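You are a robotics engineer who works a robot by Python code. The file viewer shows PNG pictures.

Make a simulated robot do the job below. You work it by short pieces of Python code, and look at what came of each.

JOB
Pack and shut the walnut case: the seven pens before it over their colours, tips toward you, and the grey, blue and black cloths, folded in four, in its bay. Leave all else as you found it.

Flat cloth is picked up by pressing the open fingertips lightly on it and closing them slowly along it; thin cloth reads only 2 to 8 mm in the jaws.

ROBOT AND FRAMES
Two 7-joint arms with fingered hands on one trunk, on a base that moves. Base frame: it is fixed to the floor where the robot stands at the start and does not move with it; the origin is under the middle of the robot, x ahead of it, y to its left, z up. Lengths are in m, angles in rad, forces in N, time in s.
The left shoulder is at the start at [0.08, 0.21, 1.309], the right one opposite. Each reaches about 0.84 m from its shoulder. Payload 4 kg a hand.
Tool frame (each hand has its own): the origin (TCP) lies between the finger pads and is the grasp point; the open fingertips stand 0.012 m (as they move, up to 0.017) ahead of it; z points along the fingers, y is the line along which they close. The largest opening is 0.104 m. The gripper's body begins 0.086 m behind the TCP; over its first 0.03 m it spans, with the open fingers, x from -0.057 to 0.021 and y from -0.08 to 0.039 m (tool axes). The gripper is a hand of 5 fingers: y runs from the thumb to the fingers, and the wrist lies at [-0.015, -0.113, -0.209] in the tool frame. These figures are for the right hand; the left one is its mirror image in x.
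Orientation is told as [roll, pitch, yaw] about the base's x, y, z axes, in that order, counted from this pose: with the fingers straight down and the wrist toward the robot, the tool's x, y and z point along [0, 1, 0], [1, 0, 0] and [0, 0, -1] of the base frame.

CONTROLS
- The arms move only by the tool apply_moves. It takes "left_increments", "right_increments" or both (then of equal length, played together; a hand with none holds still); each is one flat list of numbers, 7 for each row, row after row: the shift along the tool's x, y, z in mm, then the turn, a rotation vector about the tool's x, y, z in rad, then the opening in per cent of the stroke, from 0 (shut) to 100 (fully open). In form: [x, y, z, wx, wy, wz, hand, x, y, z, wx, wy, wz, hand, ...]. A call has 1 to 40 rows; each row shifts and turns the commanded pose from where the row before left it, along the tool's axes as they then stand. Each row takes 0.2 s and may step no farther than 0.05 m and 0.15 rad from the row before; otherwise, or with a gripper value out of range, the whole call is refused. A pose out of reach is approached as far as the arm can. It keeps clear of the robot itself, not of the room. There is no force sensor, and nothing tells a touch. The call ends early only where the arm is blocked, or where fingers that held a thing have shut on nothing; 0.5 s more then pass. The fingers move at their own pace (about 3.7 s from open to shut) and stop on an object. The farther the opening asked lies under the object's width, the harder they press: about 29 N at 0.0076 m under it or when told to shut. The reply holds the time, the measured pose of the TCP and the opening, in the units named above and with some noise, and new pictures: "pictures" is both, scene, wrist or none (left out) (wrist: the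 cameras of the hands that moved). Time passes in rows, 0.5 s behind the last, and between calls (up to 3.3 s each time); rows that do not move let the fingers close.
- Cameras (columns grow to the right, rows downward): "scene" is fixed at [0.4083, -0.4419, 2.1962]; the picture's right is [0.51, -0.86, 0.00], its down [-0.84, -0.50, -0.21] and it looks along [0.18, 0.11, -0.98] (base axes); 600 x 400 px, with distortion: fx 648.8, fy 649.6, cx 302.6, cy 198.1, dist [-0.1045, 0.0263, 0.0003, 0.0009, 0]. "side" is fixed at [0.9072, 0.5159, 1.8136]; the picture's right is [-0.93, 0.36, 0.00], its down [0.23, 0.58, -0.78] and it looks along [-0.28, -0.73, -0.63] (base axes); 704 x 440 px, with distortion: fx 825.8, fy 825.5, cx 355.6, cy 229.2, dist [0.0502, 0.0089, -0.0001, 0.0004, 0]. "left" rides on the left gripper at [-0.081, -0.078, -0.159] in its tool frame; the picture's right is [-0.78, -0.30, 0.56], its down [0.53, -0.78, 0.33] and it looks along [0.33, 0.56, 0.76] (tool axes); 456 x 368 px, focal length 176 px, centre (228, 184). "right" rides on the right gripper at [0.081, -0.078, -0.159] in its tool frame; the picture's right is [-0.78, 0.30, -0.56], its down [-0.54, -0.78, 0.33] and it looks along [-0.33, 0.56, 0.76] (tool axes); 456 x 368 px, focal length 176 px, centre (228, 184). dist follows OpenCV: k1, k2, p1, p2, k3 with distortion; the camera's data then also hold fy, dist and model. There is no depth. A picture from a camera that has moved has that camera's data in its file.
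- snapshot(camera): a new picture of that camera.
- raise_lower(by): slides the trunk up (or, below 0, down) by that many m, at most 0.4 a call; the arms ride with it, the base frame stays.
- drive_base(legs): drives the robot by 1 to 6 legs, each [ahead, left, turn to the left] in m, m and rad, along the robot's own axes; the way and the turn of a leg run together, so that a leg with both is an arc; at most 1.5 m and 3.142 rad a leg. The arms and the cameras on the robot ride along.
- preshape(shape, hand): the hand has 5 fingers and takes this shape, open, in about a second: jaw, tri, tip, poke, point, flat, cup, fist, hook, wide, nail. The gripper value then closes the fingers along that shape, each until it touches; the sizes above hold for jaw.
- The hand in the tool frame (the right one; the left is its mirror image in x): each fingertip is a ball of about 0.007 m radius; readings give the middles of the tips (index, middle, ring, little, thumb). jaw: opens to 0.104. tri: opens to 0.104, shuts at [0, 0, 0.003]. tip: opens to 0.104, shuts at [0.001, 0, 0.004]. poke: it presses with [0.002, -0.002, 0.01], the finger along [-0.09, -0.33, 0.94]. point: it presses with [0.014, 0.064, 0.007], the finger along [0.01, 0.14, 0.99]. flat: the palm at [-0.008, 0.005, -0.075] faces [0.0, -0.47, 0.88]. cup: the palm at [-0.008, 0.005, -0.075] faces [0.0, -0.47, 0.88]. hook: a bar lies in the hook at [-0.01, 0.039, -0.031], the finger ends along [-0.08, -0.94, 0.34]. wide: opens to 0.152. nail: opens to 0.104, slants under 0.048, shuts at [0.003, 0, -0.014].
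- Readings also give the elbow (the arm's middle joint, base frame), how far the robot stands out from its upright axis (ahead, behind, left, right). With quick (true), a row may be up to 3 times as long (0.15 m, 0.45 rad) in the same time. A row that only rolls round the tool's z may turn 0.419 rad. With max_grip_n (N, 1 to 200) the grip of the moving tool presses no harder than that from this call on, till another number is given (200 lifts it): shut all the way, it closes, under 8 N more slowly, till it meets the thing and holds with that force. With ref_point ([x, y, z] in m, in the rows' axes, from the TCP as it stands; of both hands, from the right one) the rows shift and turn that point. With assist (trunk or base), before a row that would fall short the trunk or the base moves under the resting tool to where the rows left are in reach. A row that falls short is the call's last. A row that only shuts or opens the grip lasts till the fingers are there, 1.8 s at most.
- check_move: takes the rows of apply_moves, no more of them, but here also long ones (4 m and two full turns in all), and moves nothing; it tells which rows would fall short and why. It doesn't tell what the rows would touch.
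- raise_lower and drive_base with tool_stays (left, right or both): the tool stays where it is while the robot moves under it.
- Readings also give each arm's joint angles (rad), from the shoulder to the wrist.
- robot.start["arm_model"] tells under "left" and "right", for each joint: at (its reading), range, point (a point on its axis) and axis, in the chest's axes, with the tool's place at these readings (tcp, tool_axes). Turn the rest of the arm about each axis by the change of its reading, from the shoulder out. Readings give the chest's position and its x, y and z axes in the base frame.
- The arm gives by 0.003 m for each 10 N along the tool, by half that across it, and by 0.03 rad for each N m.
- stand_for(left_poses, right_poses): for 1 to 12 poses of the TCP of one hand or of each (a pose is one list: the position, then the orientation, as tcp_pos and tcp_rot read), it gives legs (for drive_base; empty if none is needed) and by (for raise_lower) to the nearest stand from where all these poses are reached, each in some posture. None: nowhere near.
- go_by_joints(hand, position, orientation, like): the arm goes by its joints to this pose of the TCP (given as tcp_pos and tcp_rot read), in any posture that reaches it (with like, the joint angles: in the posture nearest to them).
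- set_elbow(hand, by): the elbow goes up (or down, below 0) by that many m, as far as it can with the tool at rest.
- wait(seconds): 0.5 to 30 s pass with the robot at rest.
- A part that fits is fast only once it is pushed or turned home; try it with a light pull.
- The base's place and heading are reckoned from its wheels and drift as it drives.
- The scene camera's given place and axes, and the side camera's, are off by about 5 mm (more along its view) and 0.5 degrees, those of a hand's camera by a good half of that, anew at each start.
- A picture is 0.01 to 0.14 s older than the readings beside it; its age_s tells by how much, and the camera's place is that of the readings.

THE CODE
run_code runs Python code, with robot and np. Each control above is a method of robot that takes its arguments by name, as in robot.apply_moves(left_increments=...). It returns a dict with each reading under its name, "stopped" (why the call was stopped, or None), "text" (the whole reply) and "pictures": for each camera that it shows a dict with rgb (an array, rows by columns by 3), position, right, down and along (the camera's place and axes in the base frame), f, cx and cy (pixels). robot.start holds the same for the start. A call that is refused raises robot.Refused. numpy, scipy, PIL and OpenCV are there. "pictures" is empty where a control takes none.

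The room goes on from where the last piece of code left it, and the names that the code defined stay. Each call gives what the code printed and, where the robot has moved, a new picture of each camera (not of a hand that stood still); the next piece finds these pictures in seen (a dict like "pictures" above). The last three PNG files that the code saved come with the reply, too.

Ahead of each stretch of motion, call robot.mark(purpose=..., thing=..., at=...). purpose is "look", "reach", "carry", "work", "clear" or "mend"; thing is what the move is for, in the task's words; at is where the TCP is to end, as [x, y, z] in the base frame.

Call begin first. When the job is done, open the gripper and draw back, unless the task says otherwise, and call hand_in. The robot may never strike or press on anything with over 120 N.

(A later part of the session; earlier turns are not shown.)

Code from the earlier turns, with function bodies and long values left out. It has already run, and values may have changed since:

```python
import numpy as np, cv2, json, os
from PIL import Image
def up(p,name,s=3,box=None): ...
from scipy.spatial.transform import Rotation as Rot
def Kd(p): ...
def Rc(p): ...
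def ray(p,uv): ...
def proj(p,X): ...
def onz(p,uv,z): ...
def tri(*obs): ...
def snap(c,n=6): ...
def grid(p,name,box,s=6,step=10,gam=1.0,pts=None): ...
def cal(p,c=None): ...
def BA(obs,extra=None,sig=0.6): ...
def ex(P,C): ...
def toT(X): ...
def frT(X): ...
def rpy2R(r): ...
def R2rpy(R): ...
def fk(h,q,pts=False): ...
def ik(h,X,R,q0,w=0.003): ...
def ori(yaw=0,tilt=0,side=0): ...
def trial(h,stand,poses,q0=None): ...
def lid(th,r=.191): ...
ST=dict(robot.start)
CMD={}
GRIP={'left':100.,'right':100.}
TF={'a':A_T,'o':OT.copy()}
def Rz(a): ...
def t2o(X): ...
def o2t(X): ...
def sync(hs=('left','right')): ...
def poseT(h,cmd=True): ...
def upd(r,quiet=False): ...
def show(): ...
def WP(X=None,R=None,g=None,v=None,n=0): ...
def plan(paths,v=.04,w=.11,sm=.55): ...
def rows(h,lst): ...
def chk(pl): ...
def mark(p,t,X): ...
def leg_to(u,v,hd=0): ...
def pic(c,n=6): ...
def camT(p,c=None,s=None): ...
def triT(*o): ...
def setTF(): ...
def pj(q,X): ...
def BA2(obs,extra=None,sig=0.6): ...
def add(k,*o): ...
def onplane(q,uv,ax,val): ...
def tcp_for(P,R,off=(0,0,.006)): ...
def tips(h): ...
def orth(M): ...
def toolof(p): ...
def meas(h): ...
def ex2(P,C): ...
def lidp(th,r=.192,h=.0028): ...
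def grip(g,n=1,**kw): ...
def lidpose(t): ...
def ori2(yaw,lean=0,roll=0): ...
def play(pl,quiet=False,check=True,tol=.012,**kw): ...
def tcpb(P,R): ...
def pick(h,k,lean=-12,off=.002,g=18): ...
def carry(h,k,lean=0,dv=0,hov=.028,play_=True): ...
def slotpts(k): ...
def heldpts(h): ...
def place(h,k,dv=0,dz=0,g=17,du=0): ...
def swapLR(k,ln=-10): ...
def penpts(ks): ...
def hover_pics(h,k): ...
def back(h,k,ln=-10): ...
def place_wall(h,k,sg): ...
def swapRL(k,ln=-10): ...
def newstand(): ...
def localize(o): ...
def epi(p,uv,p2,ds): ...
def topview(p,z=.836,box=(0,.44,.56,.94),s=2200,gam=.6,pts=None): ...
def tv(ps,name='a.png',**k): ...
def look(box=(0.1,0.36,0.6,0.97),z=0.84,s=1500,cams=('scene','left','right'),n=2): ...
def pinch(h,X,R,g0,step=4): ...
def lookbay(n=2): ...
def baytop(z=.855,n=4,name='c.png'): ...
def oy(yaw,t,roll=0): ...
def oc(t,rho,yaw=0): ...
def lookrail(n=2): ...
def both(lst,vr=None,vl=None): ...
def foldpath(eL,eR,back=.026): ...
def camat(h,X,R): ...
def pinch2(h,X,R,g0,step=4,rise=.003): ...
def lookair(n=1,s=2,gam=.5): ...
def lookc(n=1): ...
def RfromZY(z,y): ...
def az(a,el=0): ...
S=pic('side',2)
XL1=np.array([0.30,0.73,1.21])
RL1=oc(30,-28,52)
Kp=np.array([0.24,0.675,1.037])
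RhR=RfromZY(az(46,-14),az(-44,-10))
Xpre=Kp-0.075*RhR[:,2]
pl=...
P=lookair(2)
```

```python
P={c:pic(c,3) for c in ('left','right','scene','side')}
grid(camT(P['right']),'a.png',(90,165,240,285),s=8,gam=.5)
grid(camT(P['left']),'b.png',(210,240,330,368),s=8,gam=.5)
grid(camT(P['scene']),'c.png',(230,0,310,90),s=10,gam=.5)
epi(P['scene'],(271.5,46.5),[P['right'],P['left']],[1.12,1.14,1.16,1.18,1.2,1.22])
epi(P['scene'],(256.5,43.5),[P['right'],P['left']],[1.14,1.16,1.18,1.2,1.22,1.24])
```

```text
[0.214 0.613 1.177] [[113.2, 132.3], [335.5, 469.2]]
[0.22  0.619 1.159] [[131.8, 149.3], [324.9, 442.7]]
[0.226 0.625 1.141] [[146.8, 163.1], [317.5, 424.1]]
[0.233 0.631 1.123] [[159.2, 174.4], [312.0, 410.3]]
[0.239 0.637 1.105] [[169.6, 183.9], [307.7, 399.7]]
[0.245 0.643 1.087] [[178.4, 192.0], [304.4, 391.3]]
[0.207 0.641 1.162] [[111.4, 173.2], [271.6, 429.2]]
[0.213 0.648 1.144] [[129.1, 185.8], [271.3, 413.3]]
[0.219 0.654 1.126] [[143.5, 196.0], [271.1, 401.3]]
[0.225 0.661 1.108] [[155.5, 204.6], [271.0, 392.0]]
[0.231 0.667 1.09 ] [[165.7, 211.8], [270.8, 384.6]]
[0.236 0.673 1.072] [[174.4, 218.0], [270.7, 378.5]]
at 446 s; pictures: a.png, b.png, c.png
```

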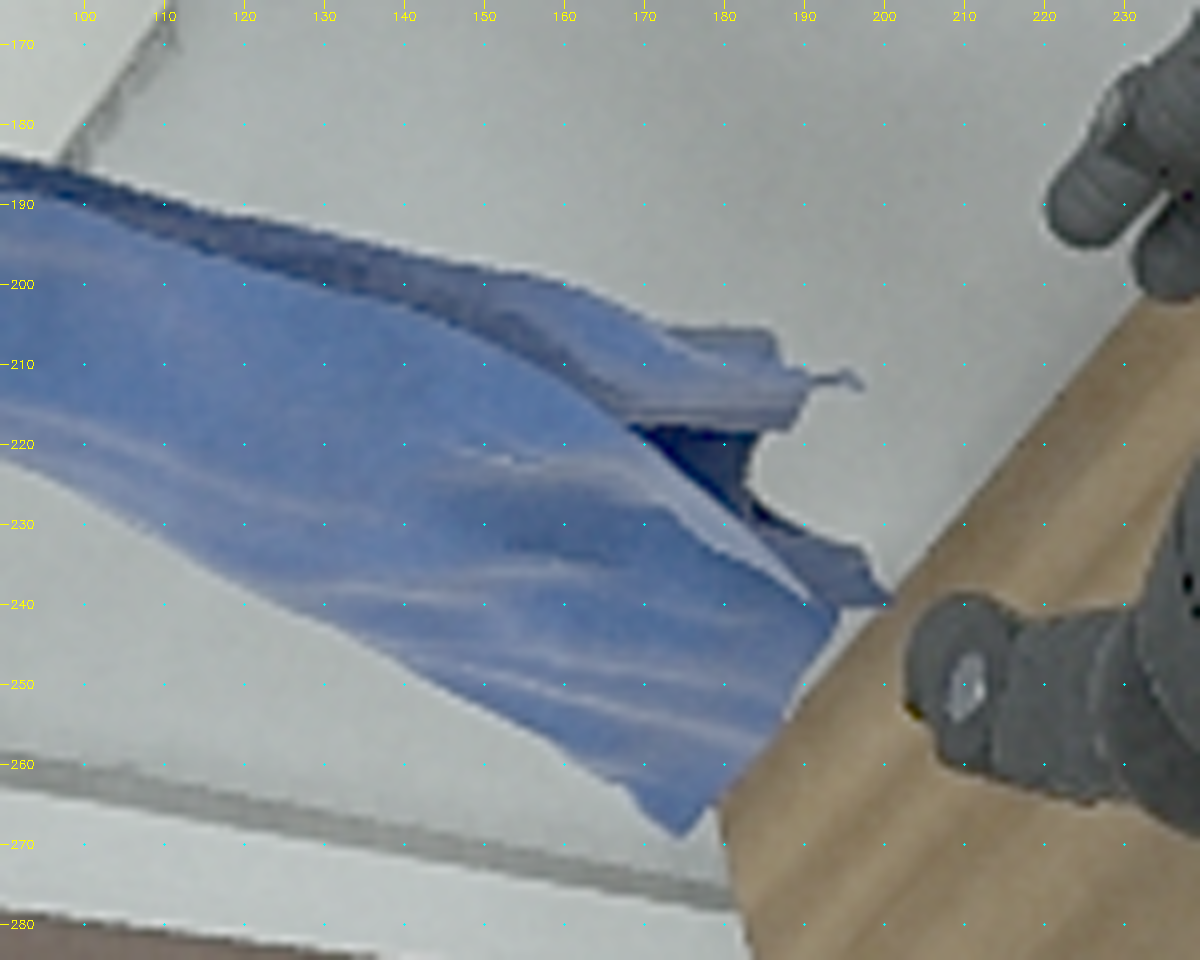

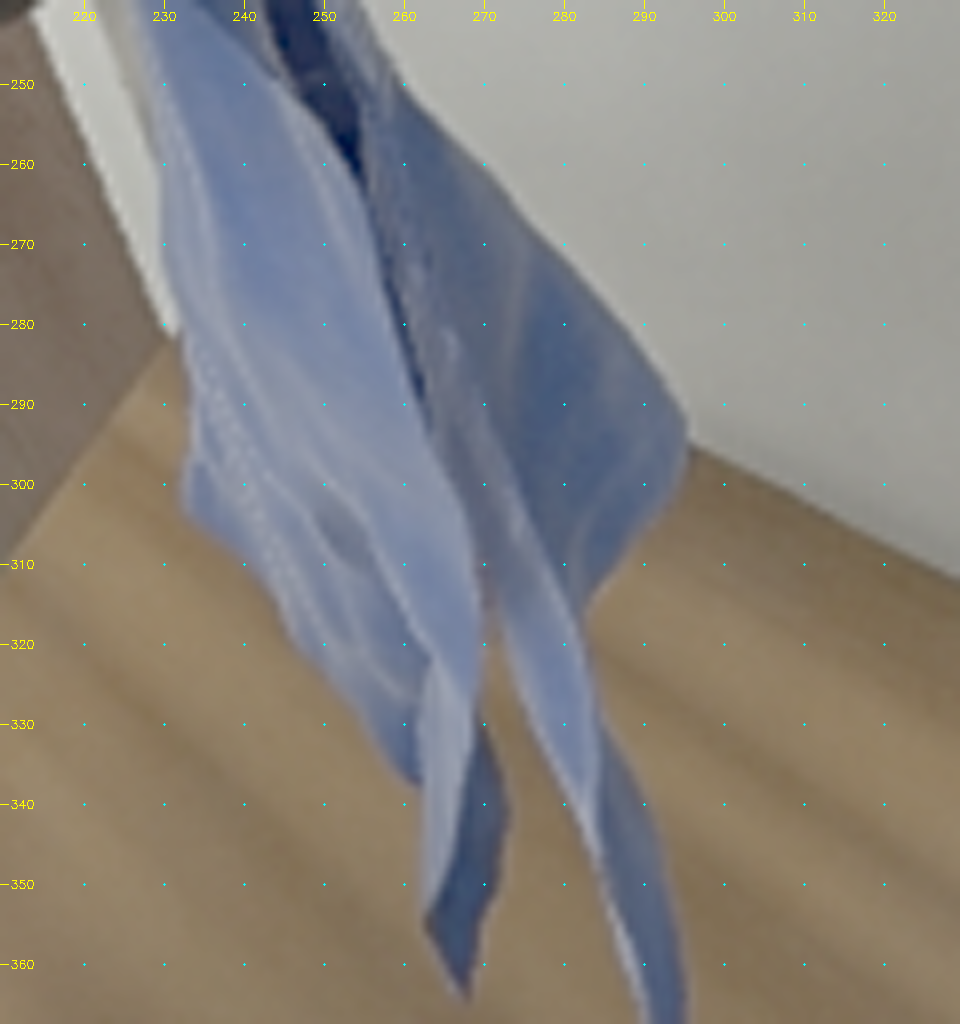

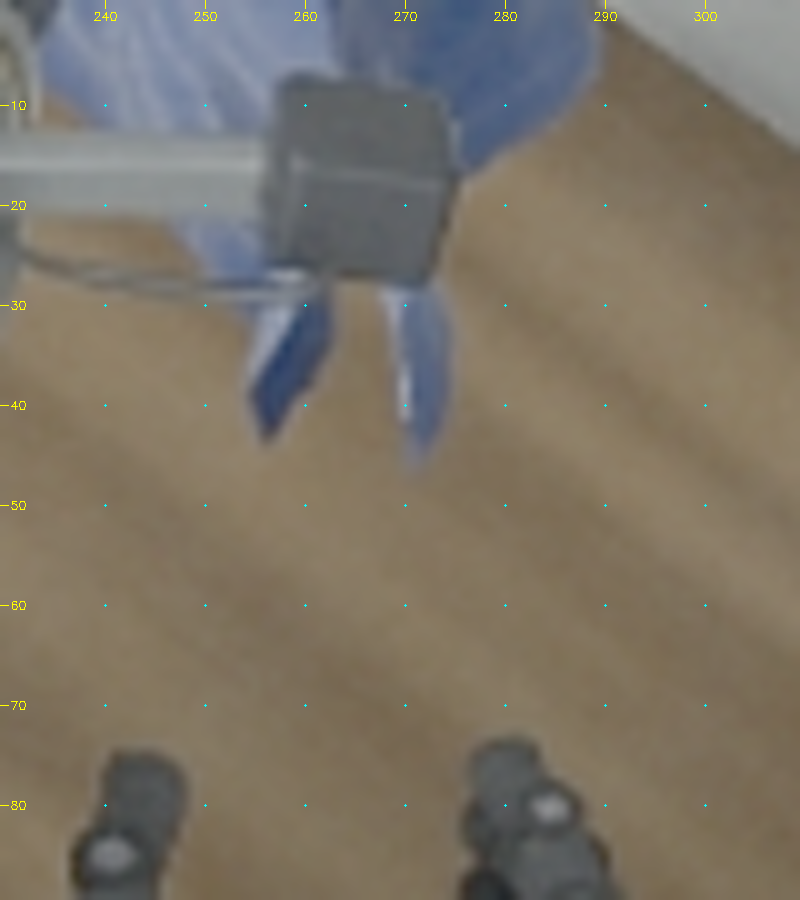

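```python
print(triT((P['scene'],(271,47)),(P['right'],(197.5,212.5))))
print(triT((P['scene'],(256,44)),(P['right'],(201,239.5)),(P['left'],(268,364.3))))
print(triT((P['right'],(201,239.5)),(P['left'],(268,364.3))))
print(triT((P['scene'],(254.3,39)),(P['right'],(194.5,241)),(P['left'],(262.5,354.5))))
for uv in [(290,366),(284,345),(283,325),(278,307),(270,290),(295,362),(290,342)]:
    print('left px',uv); epi(P['left'],uv,[P['right'],P['scene']],[.24,.26,.28,.30,.32,.34])
print(tips('right').round(3))
```

```text
(array([0.2611, 0.6623, 1.0322]), [array([-0.7, -0.3]), array([ 0.6, -0.7])])
(array([0.2582, 0.7018, 0.994 ]), [array([-1. ,  0.4]), array([ 0.2, -0.7]), array([ 0.5, -1. ])])
(array([0.2567, 0.7019, 0.9947]), [array([ 0.1, -0.1]), array([-0.2, -0.1])])
(array([0.262 , 0.7106, 0.9995]), [array([-1.6,  0.3]), array([ 0.3, -0.9]), array([ 1.1, -0.8])])
left px (290, 366)
[0.251 0.658 1.093] [[166.1, 196.0], [267.5, 37.8]]
[0.255 0.661 1.074] [[176.3, 202.6], [267.7, 39.6]]
[0.259 0.665 1.055] [[185.2, 208.4], [268.0, 41.3]]
[0.263 0.669 1.036] [[193.2, 213.5], [268.3, 42.9]]
[0.267 0.673 1.016] [[200.3, 218.0], [268.5, 44.6]]
[0.272 0.677 0.997] [[206.6, 222.1], [268.7, 46.1]]
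left px (284, 345)
[0.261 0.667 1.098] [[157.7, 196.3], [266.7, 29.9]]
[0.266 0.672 1.079] [[167.5, 202.7], [266.9, 31.1]]
[0.271 0.677 1.06 ] [[176.1, 208.3], [267.2, 32.3]]
[0.276 0.681 1.041] [[183.7, 213.3], [267.4, 33.5]]
[0.281 0.686 1.022] [[190.5, 217.7], [267.6, 34.6]]
[0.285 0.691 1.004] [[196.6, 221.7], [267.8, 35.7]]
left px (283, 325)
[0.274 0.674 1.103] [[150.4, 193.1], [268.5, 21.5]]
[0.28  0.679 1.085] [[159.8, 199.3], [268.8, 22.2]]
[0.286 0.684 1.067] [[168.0, 204.6], [269.2, 22.9]]
[0.292 0.689 1.048] [[175.3, 209.4], [269.5, 23.6]]
[0.298 0.694 1.03 ] [[181.8, 213.7], [269.8, 24.2]]
[0.304 0.7   1.011] [[187.6, 217.5], [270.1, 24.8]]
left px (278, 307)
[0.284 0.683 1.11 ] [[141.5, 192.6], [267.9, 12.9]]
[0.291 0.689 1.092] [[150.5, 198.6], [268.2, 13.0]]
[0.298 0.695 1.074] [[158.5, 203.8], [268.5, 13.1]]
[0.305 0.701 1.056] [[165.5, 208.5], [268.8, 13.3]]
[0.311 0.707 1.039] [[171.8, 212.6], [269.1, 13.4]]
[0.318 0.713 1.021] [[177.4, 216.4], [269.3, 13.5]]
left px (270, 290)
[0.292 0.696 1.118] [[130.5, 194.0], [265.3, 3.6]]
[0.3   0.703 1.101] [[139.3, 199.9], [265.4, 3.1]]
[0.307 0.71  1.084] [[147.0, 205.1], [265.5, 2.6]]
[0.315 0.717 1.067] [[153.8, 209.7], [265.6, 2.2]]
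[0.322 0.724 1.05 ] [[159.9, 213.8], [265.8, 1.8]]
[0.33  0.731 1.032] [[165.4, 217.5], [265.9, 1.3]]
left px (295, 362)
[0.256 0.655 1.094] [[166.5, 192.2], [270.3, 36.6]]
[0.261 0.659 1.075] [[176.5, 198.6], [270.8, 38.2]]
[0.265 0.662 1.056] [[185.3, 204.3], [271.2, 39.9]]
[0.27  0.666 1.036] [[193.2, 209.3], [271.7, 41.5]]
[0.274 0.67  1.017] [[200.1, 213.7], [272.1, 43.0]]
[0.279 0.673 0.998] [[206.4, 217.7], [272.5, 44.5]]
left px (290, 342)
[0.266 0.663 1.098] [[158.8, 191.9], [270.2, 28.9]]
[0.271 0.668 1.079] [[168.4, 198.1], [270.6, 30.1]]
[0.277 0.672 1.061] [[176.9, 203.6], [271.1, 31.3]]
[0.282 0.676 1.042] [[184.4, 208.4], [271.5, 32.4]]
[0.288 0.681 1.023] [[191.1, 212.8], [271.9, 33.5]]
[0.293 0.685 1.004] [[197.1, 216.6], [272.3, 34.5]]
[[0.216 0.603 1.054]
 [0.211 0.601 1.037]
 [0.204 0.597 1.023]
 [0.193 0.587 1.011]
 [0.168 0.649 1.06 ]]
at 446 s; pictures: none, as the robot has not moved
```

```python
Pp=np.array([0.280,0.680,1.041])
RhR2=RfromZY(az(45,-3),az(-45,-8))
Xg=tcp_for(Pp,RhR2,(-.001,0,.004))
print(Xg)
pl=plan({'right':[WP(Xg-0.045*RhR2[:,2],RhR2,g=36,v=.03),WP(Xg,RhR2,g=36,v=.015)]})
chk(pl)
mark('reach','blue cloth',Xg)
play(pl,True); show()
P={c:pic(c,2) for c in ('left','right','scene')}
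grid(camT(P['right']),'a.png',(130,150,290,290),s=7,gam=.45)
grid(camT(P['left']),'b.png',(210,240,350,368),s=7,gam=.5)
grid(camT(P['scene']),'c.png',(230,0,310,90),s=10,gam=.5)
```

```text
[0.2773 0.6771 1.0422]
7 rows: every row is in reach
right fingertips at the last pose, as now bent (base frame): [[0.888, -0.137, 1.043], [0.886, -0.136, 1.026], [0.881, -0.138, 1.01], [0.871, -0.145, 0.995], [0.848, -0.083, 1.046]]
left T [0.2991 0.7299 1.2091] dcmd mm [-0.9 -0.1 -0.9] rot err 0.005 gap 0.0 q [-0.18  0.71 -0.59  1.88 -0.79 -1.82  1.19] elb [0.02 0.82 1.07]
right T [0.277  0.6775 1.0422] dcmd mm [-0.3  0.4 -0. ] rot err 0.004 gap 0.0385 q [-1.21  0.    0.47  1.66  1.9   0.65 -0.24] elb [-0.17  0.41  1.01]
t 447.5 chest [-0.2386  0.6281  1.3084]
at 447 s; pictures: scene, right, side, a.png, b.png, c.png
```

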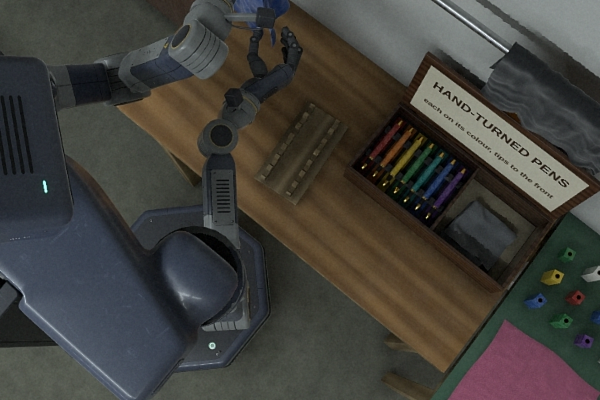

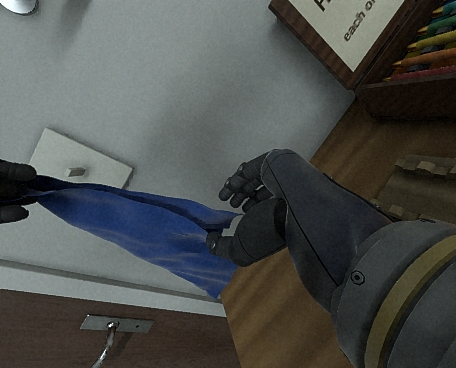

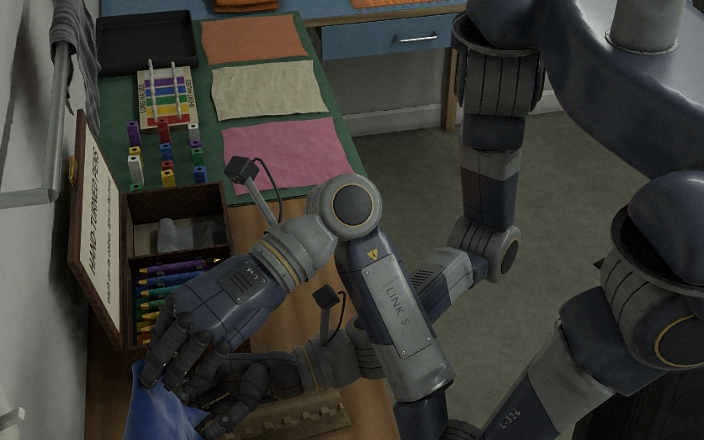

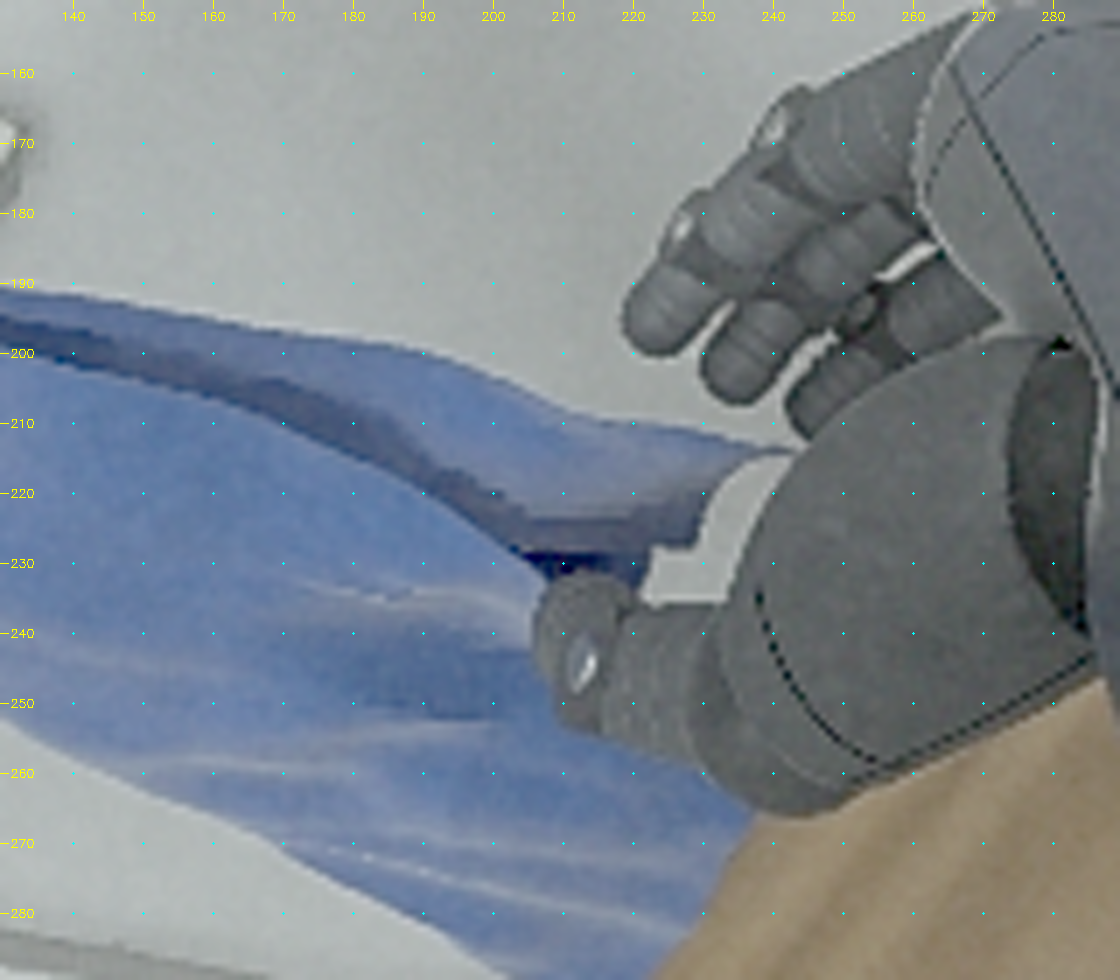

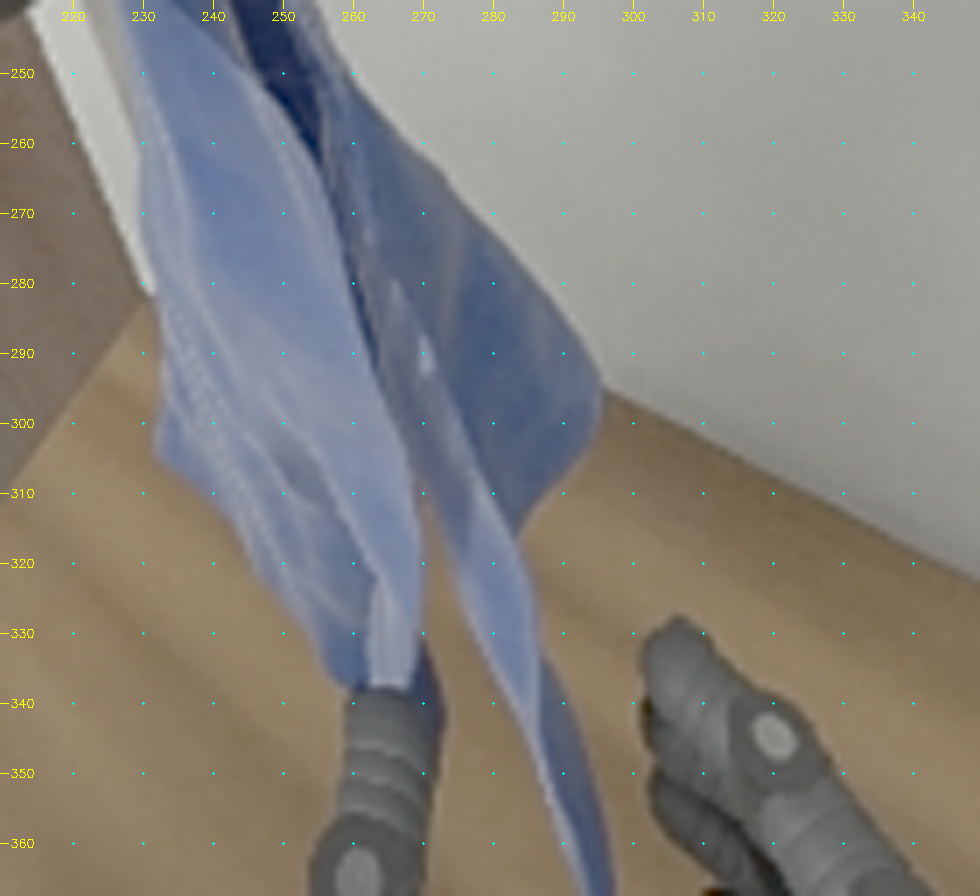

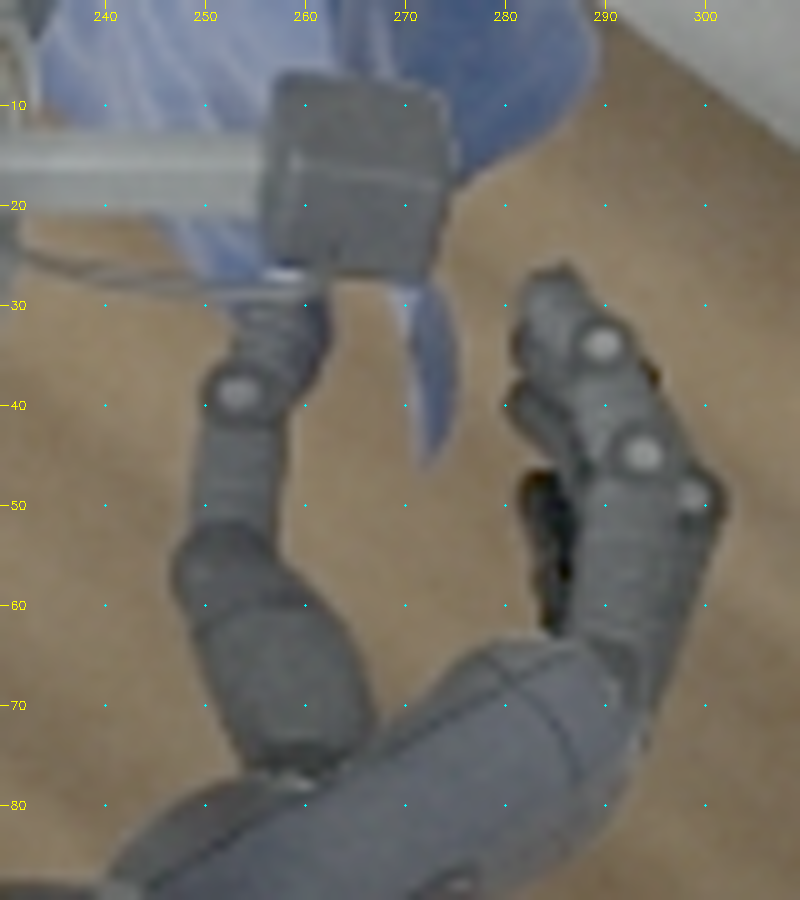

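```python
X,R=poseT('right',False); q=camT(P['right'])
def totool(q,uv,X,R,y=0):
    r=ray(q,uv); o=q['position']; t=((X-o)@R[:,1]+y)/(r@R[:,1]); return ((o+t*r-X)@R).round(4)
for uv in [(243,214),(232,212),(220,210),(210,208),(200,203),(190,200),(234,217),(230,222),(229,228)]:
    print(uv,totool(q,uv,X,R,0),totool(q,uv,X,R,.003))
print(triT((P['scene'],(272.3,46)),(P['right'],(243,214)))[0], (triT((P['scene'],(272.3,46)),(P['right'],(243,214)))[0]-X)@R)
print(pj(q,X+R@[0,0,.004]),pj(q,X+R@[-.011,0,.004]),pj(q,X+R@[.006,0,.004]))
```

```text
(243, 214) [-0.0071 -0.     -0.0277] [-0.0104  0.003  -0.0225]
(232, 212) [ 0.0007  0.     -0.0192] [-0.0023  0.003  -0.0138]
(220, 210) [ 0.0094  0.     -0.0093] [ 0.0067  0.003  -0.0034]
(210, 208) [ 0.0174 -0.     -0.0012] [0.015 0.003 0.005]
(200, 203) [ 0.029  -0.      0.0009] [0.0271 0.003  0.0071]
(190, 200) [0.0384 0.     0.007 ] [0.0369 0.003  0.0135]
(234, 217) [-0.0072 -0.     -0.0123] [-0.0105  0.003  -0.0066]
(230, 222) [-0.0131 -0.      0.003 ] [-0.0166  0.003   0.0094]
(229, 228) [-0.0231 -0.      0.0189] [-0.0271  0.003   0.0259]
[0.2653 0.6612 1.0298] [-0.0128  0.0052 -0.0191]
[220.4339 216.715 ] [228.1143 221.2995] [216.1205 214.1404]
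at 447 s; pictures: none, as the robot has not moved
```

```python
X,R=poseT('right'); Xg=X+R@[.003,.001,.008]
mark('reach','blue cloth',Xg)
seq=[(X+(Xg-X)*min(1,(i+1)/2),R,g) for i,g in enumerate([30,24,18,12,6,0,0,0])]
r=robot.apply_moves(right_increments=rows('right',seq),max_grip_n=15); upd(r,True); print(r.get('stopped'))
CMD['right']=(t2o(Xg),Rz(TF['a'])@R); GRIP['right']=0; show(); print(np.round(ST['right_fingertips'],4)); print(np.round(ST['left_fingertips'],4))
P={c:pic(c,2) for c in ('left','right','scene')}
grid(camT(P['right']),'a.png',(130,150,290,290),s=7,gam=.45)
grid(camT(P['left']),'b.png',(190,170,350,368),s=5,gam=.5)
grid(camT(P['scene']),'c.png',(230,0,310,90),s=10,gam=.5)
```

```text
None
left T [0.2992 0.73   1.2089] dcmd mm [-0.8 -0.  -1.1] rot err 0.005 gap 0.0 q [-0.18  0.71 -0.59  1.88 -0.79 -1.82  1.19] elb [0.02 0.82 1.07]
right T [0.2839 0.6828 1.0443] dcmd mm [-0.2  0.9 -0.3] rot err 0.004 gap 0.006 q [-1.2   0.04  0.48  1.64  1.91  0.64 -0.26] elb [-0.17  0.42  1.01]
t 450.3 chest [-0.2385  0.6281  1.3084]
[[ 0.0062  0.0089  0.0037]
 [-0.0112  0.0082  0.003 ]
 [-0.0272  0.0061 -0.0004]
 [-0.0435  0.0078 -0.0115]
 [-0.0004 -0.0024  0.0003]]
[[-0.0053 -0.0063  0.0012]
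 [ 0.0133  0.0115  0.0088]
 [ 0.0269  0.0001  0.0012]
 [ 0.0426  0.0021 -0.0115]
 [ 0.0065  0.0079 -0.0013]]
at 451 s; pictures: scene, right, side, a.png, b.png, c.png
```

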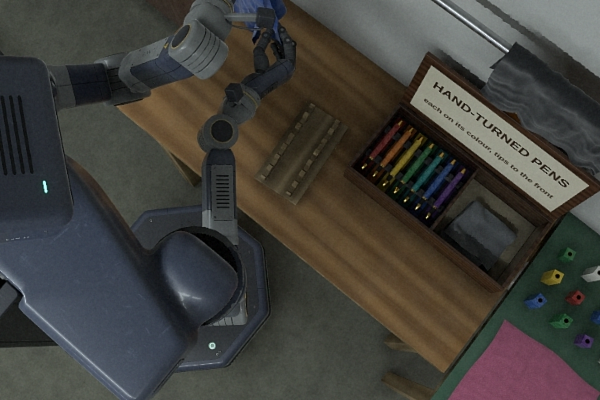

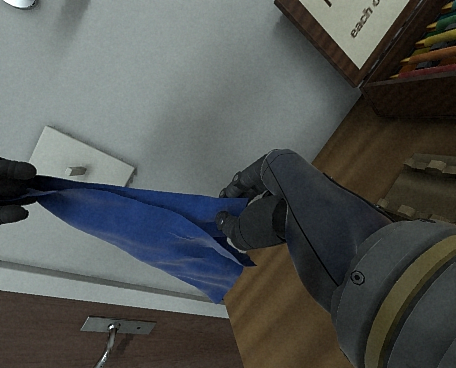

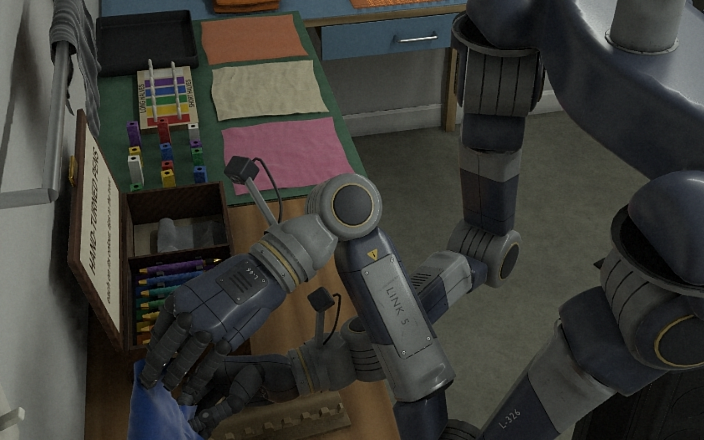

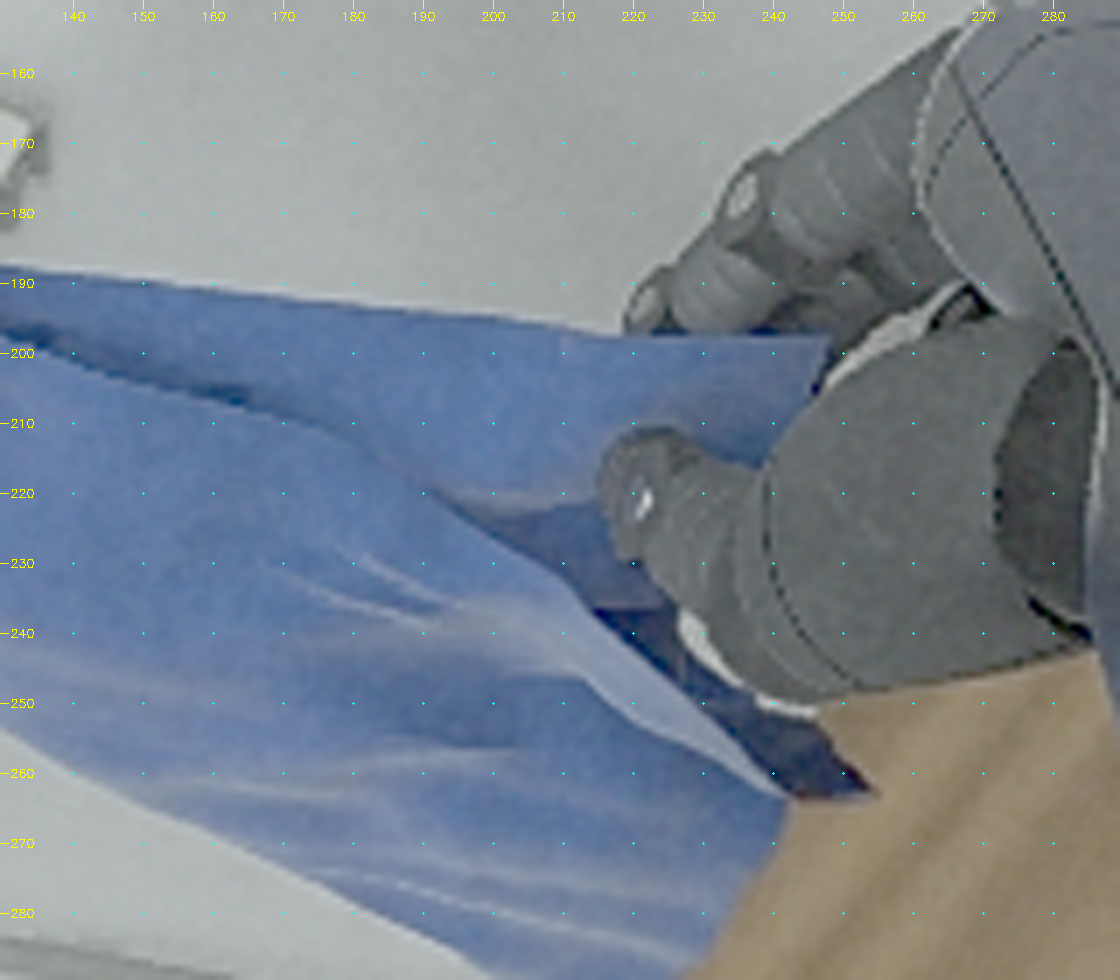

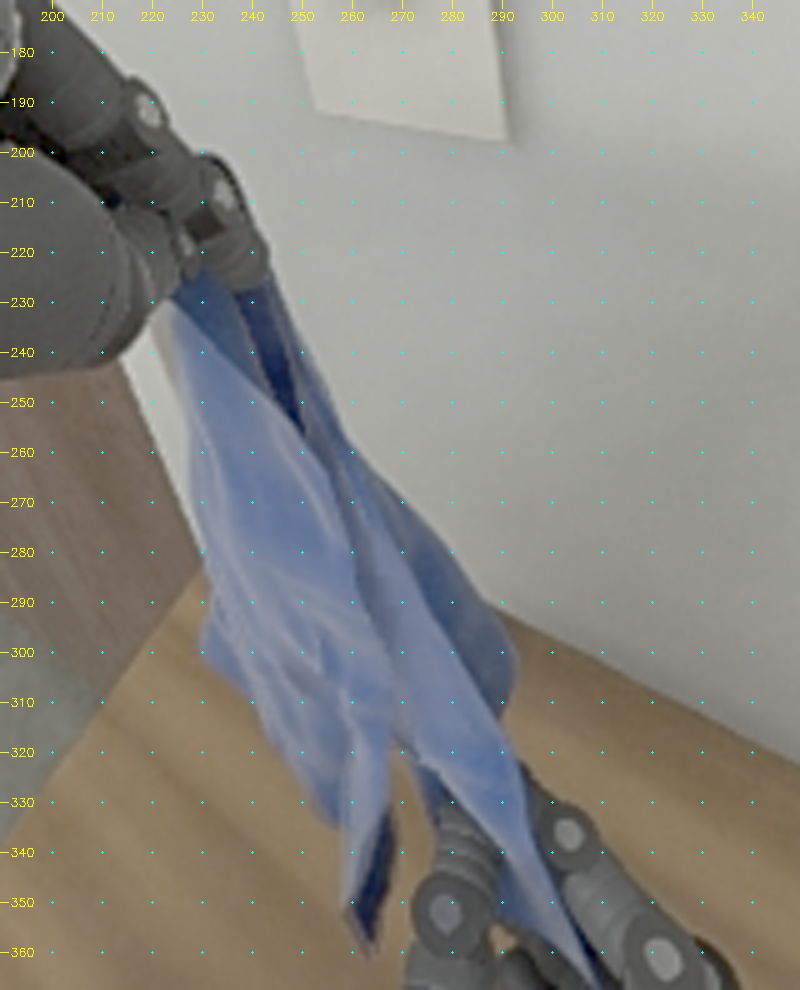

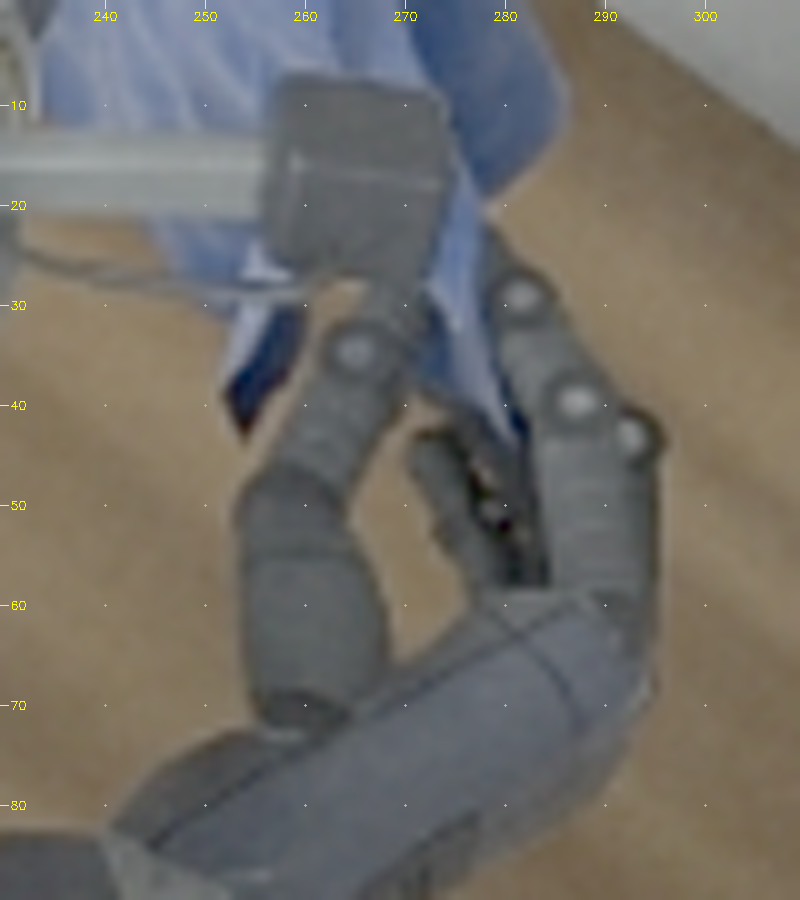

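```python
VLb,VRb=0.936,0.741
def lvl(vr,vl):
    return {'left':[WP([0.30,0.80+(vl-.936)*.3,1.205],oc(26,-27,36),g=0,v=.02),WP([0.30,vl-.06,1.18],oc(20,-26,16),g=0,v=.02),WP([0.30,vl,1.15],oc(12,-24,0),g=0,v=.02)],
            'right':[WP([0.275,0.69+(vr-.741)*.3,1.07],Rot.from_rotvec(Rot.from_matrix(oc(12,26,-8)@RhR2.T).as_rotvec()*.33).as_matrix()@RhR2,g=0,v=.02),
                     WP([0.285,vr-.03,1.11],Rot.from_rotvec(Rot.from_matrix(oc(12,26,-8)@RhR2.T).as_rotvec()*.67).as_matrix()@RhR2,g=0,v=.02),
                     WP([0.30,vr,1.15],oc(12,26,-8),g=0,v=.02)]}
a=lvl(VRb,VLb); pl=plan(a)
print([round(float(np.linalg.norm(l[0]-r[0])),3) for l,r in zip(pl['left'],pl['right'])])
chk(pl)
b=both([(0.335,1.115,5,22,.025),(0.352,1.085,0,20,.012),(0.345,1.066,0,20,.008),(0.30,1.02,5,20,.015),(0.22,0.955,15,20,.018),(0.14,0.895,25,20,.016)],VRb,VLb)
chk(plan({h:a[h]+b[h] for h in a}))
for sv,sz in ((0.629,1.309),(0.70,1.309),(0.70,1.2),(0.629,1.17)):
    print('stand',sv,sz)
    trial('left',np.array([-0.2385,sv,sz]),[([0.14,VLb,0.895],oc(25,-20)),([0.32,VLb,.861],oc(-25,-15,2)),([0.28,0.96,0.88],oc(40,10,-50)),([0.28,0.935,0.835],oc(65,25,-85)),([0.28,0.85,0.93],oc(20,25,-85)),([0.28,0.73,0.865],oc(-25,25,-85))],np.array(ST['left_joint angles']))
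```

```text
[0.172, 0.171, 0.171, 0.173, 0.174, 0.173, 0.173, 0.175, 0.178, 0.18, 0.183, 0.188, 0.193, 0.195]
14 rows: every row is in reach
left fingertips at the last pose, as now bent (base frame): [[0.923, 0.134, 1.149], [0.946, 0.144, 1.138], [0.936, 0.162, 1.137], [0.94, 0.181, 1.143], [0.939, 0.143, 1.15]]
right fingertips at the last pose, as now bent (base frame): [[0.909, -0.049, 1.151], [0.905, -0.064, 1.144], [0.897, -0.078, 1.139], [0.892, -0.097, 1.143], [0.897, -0.053, 1.149]]
37 rows: every row is in reach
left fingertips at the last pose, as now bent (base frame): [[0.766, 0.162, 0.892], [0.79, 0.172, 0.887], [0.781, 0.19, 0.885], [0.783, 0.209, 0.892], [0.781, 0.171, 0.897]]
right fingertips at the last pose, as now bent (base frame): [[0.751, -0.022, 0.897], [0.747, -0.038, 0.892], [0.74, -0.053, 0.888], [0.734, -0.071, 0.894], [0.739, -0.026, 0.894]]
stand 0.629 1.309
left [0.14  0.936 0.895] err 0.0003 [ 0.71 -0.23  0.22  1.73  1.18 -1.25 -1.14] elbow [-0.22  0.78  1.02] wrist [-0.04  1.02  1.02]
left [0.32  0.936 0.861] err 0.0001 [ 0.4   0.74 -0.14  0.82  0.36 -1.4  -0.16] elbow [0.01 0.92 1.07] wrist [0.3  1.   1.09]
left [0.28 0.96 0.88] err 0.0001 [ 0.63  0.41  0.25  0.91  1.26 -1.51 -1.96] elbow [-0.08  0.9   1.03] wrist [0.12 1.12 0.97]
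left [0.28  0.935 0.835] err 0.0525 [ 0.75  0.73  0.24  0.05  1.27 -1.77 -2.54] elbow [-0.02  0.96  1.07] wrist [0.14 1.12 0.87]
left [0.28 0.85 0.93] err 0.0001 [ 0.45  0.39  0.02  1.28  1.07 -1.61 -1.94] elbow [-0.07  0.88  1.02] wrist [0.19 1.02 1.08]
left [0.28  0.73  0.865] err 0.0001 [ 0.    0.37 -0.36  1.39  0.2  -1.31 -1.36] elbow [-0.07  0.85  1.02] wrist [0.2  0.74 1.09]
stand 0.7 1.309
left [0.14  0.936 0.895] err 0.0004 [ 0.57 -0.42  0.11  1.85  1.18 -0.99 -1.09] elbow [-0.28  0.83  1.04] wrist [-0.04  1.02  1.02]
left [0.32  0.936 0.861] err 0.0002 [ 0.28  0.67 -0.17  0.94  0.34 -1.4   0.01] elbow [0.   0.96 1.06] wrist [0.3  1.   1.09]
left [0.28 0.96 0.88] err 0.0002 [ 0.49  0.24  0.19  1.12  1.35 -1.35 -1.89] elbow [-0.11  0.93  1.01] wrist [0.12 1.12 0.97]
left [0.28  0.935 0.835] err 0.0331 [ 0.61  0.68  0.22  0.05  1.39 -1.75 -2.58] elbow [-0.02  1.01  1.06] wrist [0.16 1.14 0.85]
left [0.28 0.85 0.93] err 0.0001 [ 0.3   0.3  -0.    1.39  1.05 -1.47 -1.84] elbow [-0.09  0.93  1.02] wrist [0.19 1.02 1.08]
left [0.28  0.73  0.865] err 0.0001 [-0.18  0.45 -0.37  1.28  0.16 -1.28 -1.17] elbow [-0.05  0.9   1.03] wrist [0.2  0.74 1.09]
stand 0.7 1.2
left [0.14  0.936 0.895] err 0.0004 [ 0.48 -0.37  0.21  2.19  1.02 -1.16 -0.7 ] elbow [-0.27  0.85  0.93] wrist [-0.04  1.02  1.02]
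left [0.32  0.936 0.861] err 0.0001 [ 0.27  0.76 -0.12  1.15  0.32 -1.71  0.08] elbow [0.03 0.96 0.97] wrist [0.3  1.   1.09]
left [0.28 0.96 0.88] err 0.0001 [ 0.47  0.25  0.2   1.47  1.28 -1.44 -1.53] elbow [-0.11  0.93  0.9 ] wrist [0.12 1.12 0.97]
left [0.28  0.935 0.835] err 0.0003 [ 0.53  0.58  0.24  0.5   1.54 -1.87 -2.2 ] elbow [-0.03  0.98  0.94] wrist [0.19 1.15 0.82]
left [0.28 0.85 0.93] err 0.0001 [ 0.29  0.44  0.    1.61  1.05 -1.64 -1.53] elbow [-0.06  0.94  0.92] wrist [0.19 1.02 1.08]
left [0.28  0.73  0.865] err 0.0001 [-0.12  0.6  -0.46  1.48  0.24 -1.6  -1.1 ] elbow [-0.01  0.9   0.94] wrist [0.2  0.74 1.09]
stand 0.629 1.17
left [0.14  0.936 0.895] err 0.0003 [ 0.69 -0.09  0.29  2.11  1.08 -1.52 -0.69] elbow [-0.19  0.81  0.87] wrist [-0.04  1.02  1.02]
left [0.32  0.936 0.861] err 0.0001 [ 0.42  0.87 -0.15  1.08  0.38 -1.77 -0.04] elbow [0.04 0.93 0.96] wrist [0.3  1.   1.09]
left [0.28 0.96 0.88] err 0.0001 [ 0.63  0.42  0.21  1.35  1.27 -1.61 -1.51] elbow [-0.07  0.9   0.89] wrist [0.12 1.12 0.97]
left [0.28  0.935 0.835] err 0.0004 [ 0.69  0.76  0.24  0.32  1.45 -1.97 -2.19] elbow [-0.01  0.96  0.94] wrist [0.19 1.15 0.82]
left [0.28 0.85 0.93] err 0.0001 [ 0.48  0.57 -0.02  1.54  1.14 -1.8  -1.55] elbow [-0.03  0.91  0.91] wrist [0.19 1.02 1.08]
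left [0.28  0.73  0.865] err 0.0001 [ 0.12  0.61 -0.52  1.62  0.35 -1.71 -1.2 ] elbow [-0.01  0.87  0.91] wrist [0.2  0.74 1.09]
at 451 s; pictures: scene, side
```

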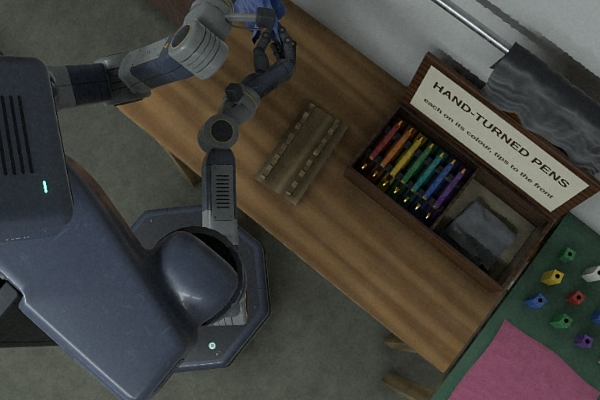

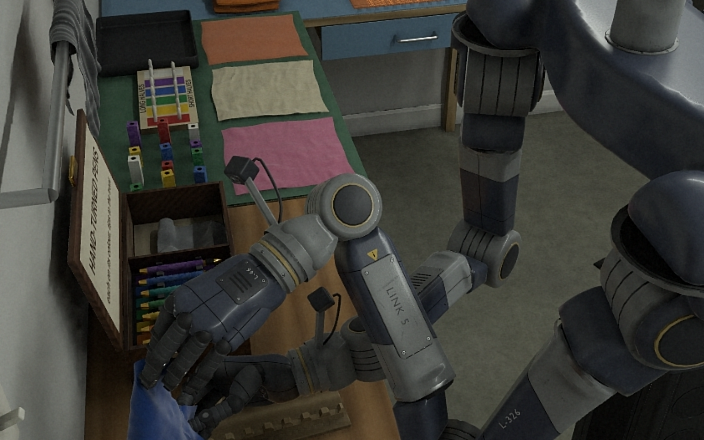

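```python
a=lvl(0.746,0.934); pl=plan(a,w=.09)
print([round(float(np.linalg.norm(l[0]-r[0])),3) for l,r in zip(pl['left'],pl['right'])])
mark('carry','blue cloth',[0.30,0.746,1.15])
play(pl,True); show(); print(np.round(ST['right_fingertips'],4)); print(np.round(ST['left_fingertips'],4))
P=lookair(2)
```

```text
[0.172, 0.171, 0.17, 0.171, 0.173, 0.172, 0.17, 0.169, 0.17, 0.172, 0.173, 0.175, 0.177, 0.182, 0.186, 0.188]
left T [0.2994 0.934  1.1498] dcmd mm [-0.6  0.  -0.2] rot err 0.005 gap 0.0 q [ 0.62  0.72 -0.12  1.71  0.79 -1.66 -0.02] elb [-0.02  0.95  1.07]
right T [0.2998 0.7464 1.1495] dcmd mm [-0.2  0.4 -0.5] rot err 0.004 gap 0.0026 q [-0.92  0.76  0.35  1.65  2.69  1.41 -2.49] elb [-0.05  0.58  1.08]
t 455.7 chest [-0.2381  0.6297  1.3085]
[[ 0.0072  0.0079  0.004 ]
 [-0.0127  0.0065  0.0028]
 [-0.0269  0.0033 -0.0002]
 [-0.0433  0.0055 -0.0121]
 [ 0.0001 -0.0009  0.0006]]
[[-0.0053 -0.0063  0.0012]
 [ 0.0133  0.0115  0.0088]
 [ 0.0269  0.0001  0.0012]
 [ 0.0426  0.0021 -0.0115]
 [ 0.0065  0.0079 -0.0013]]
at 456 s; pictures: scene, right, left, side, a.png, b.png
```

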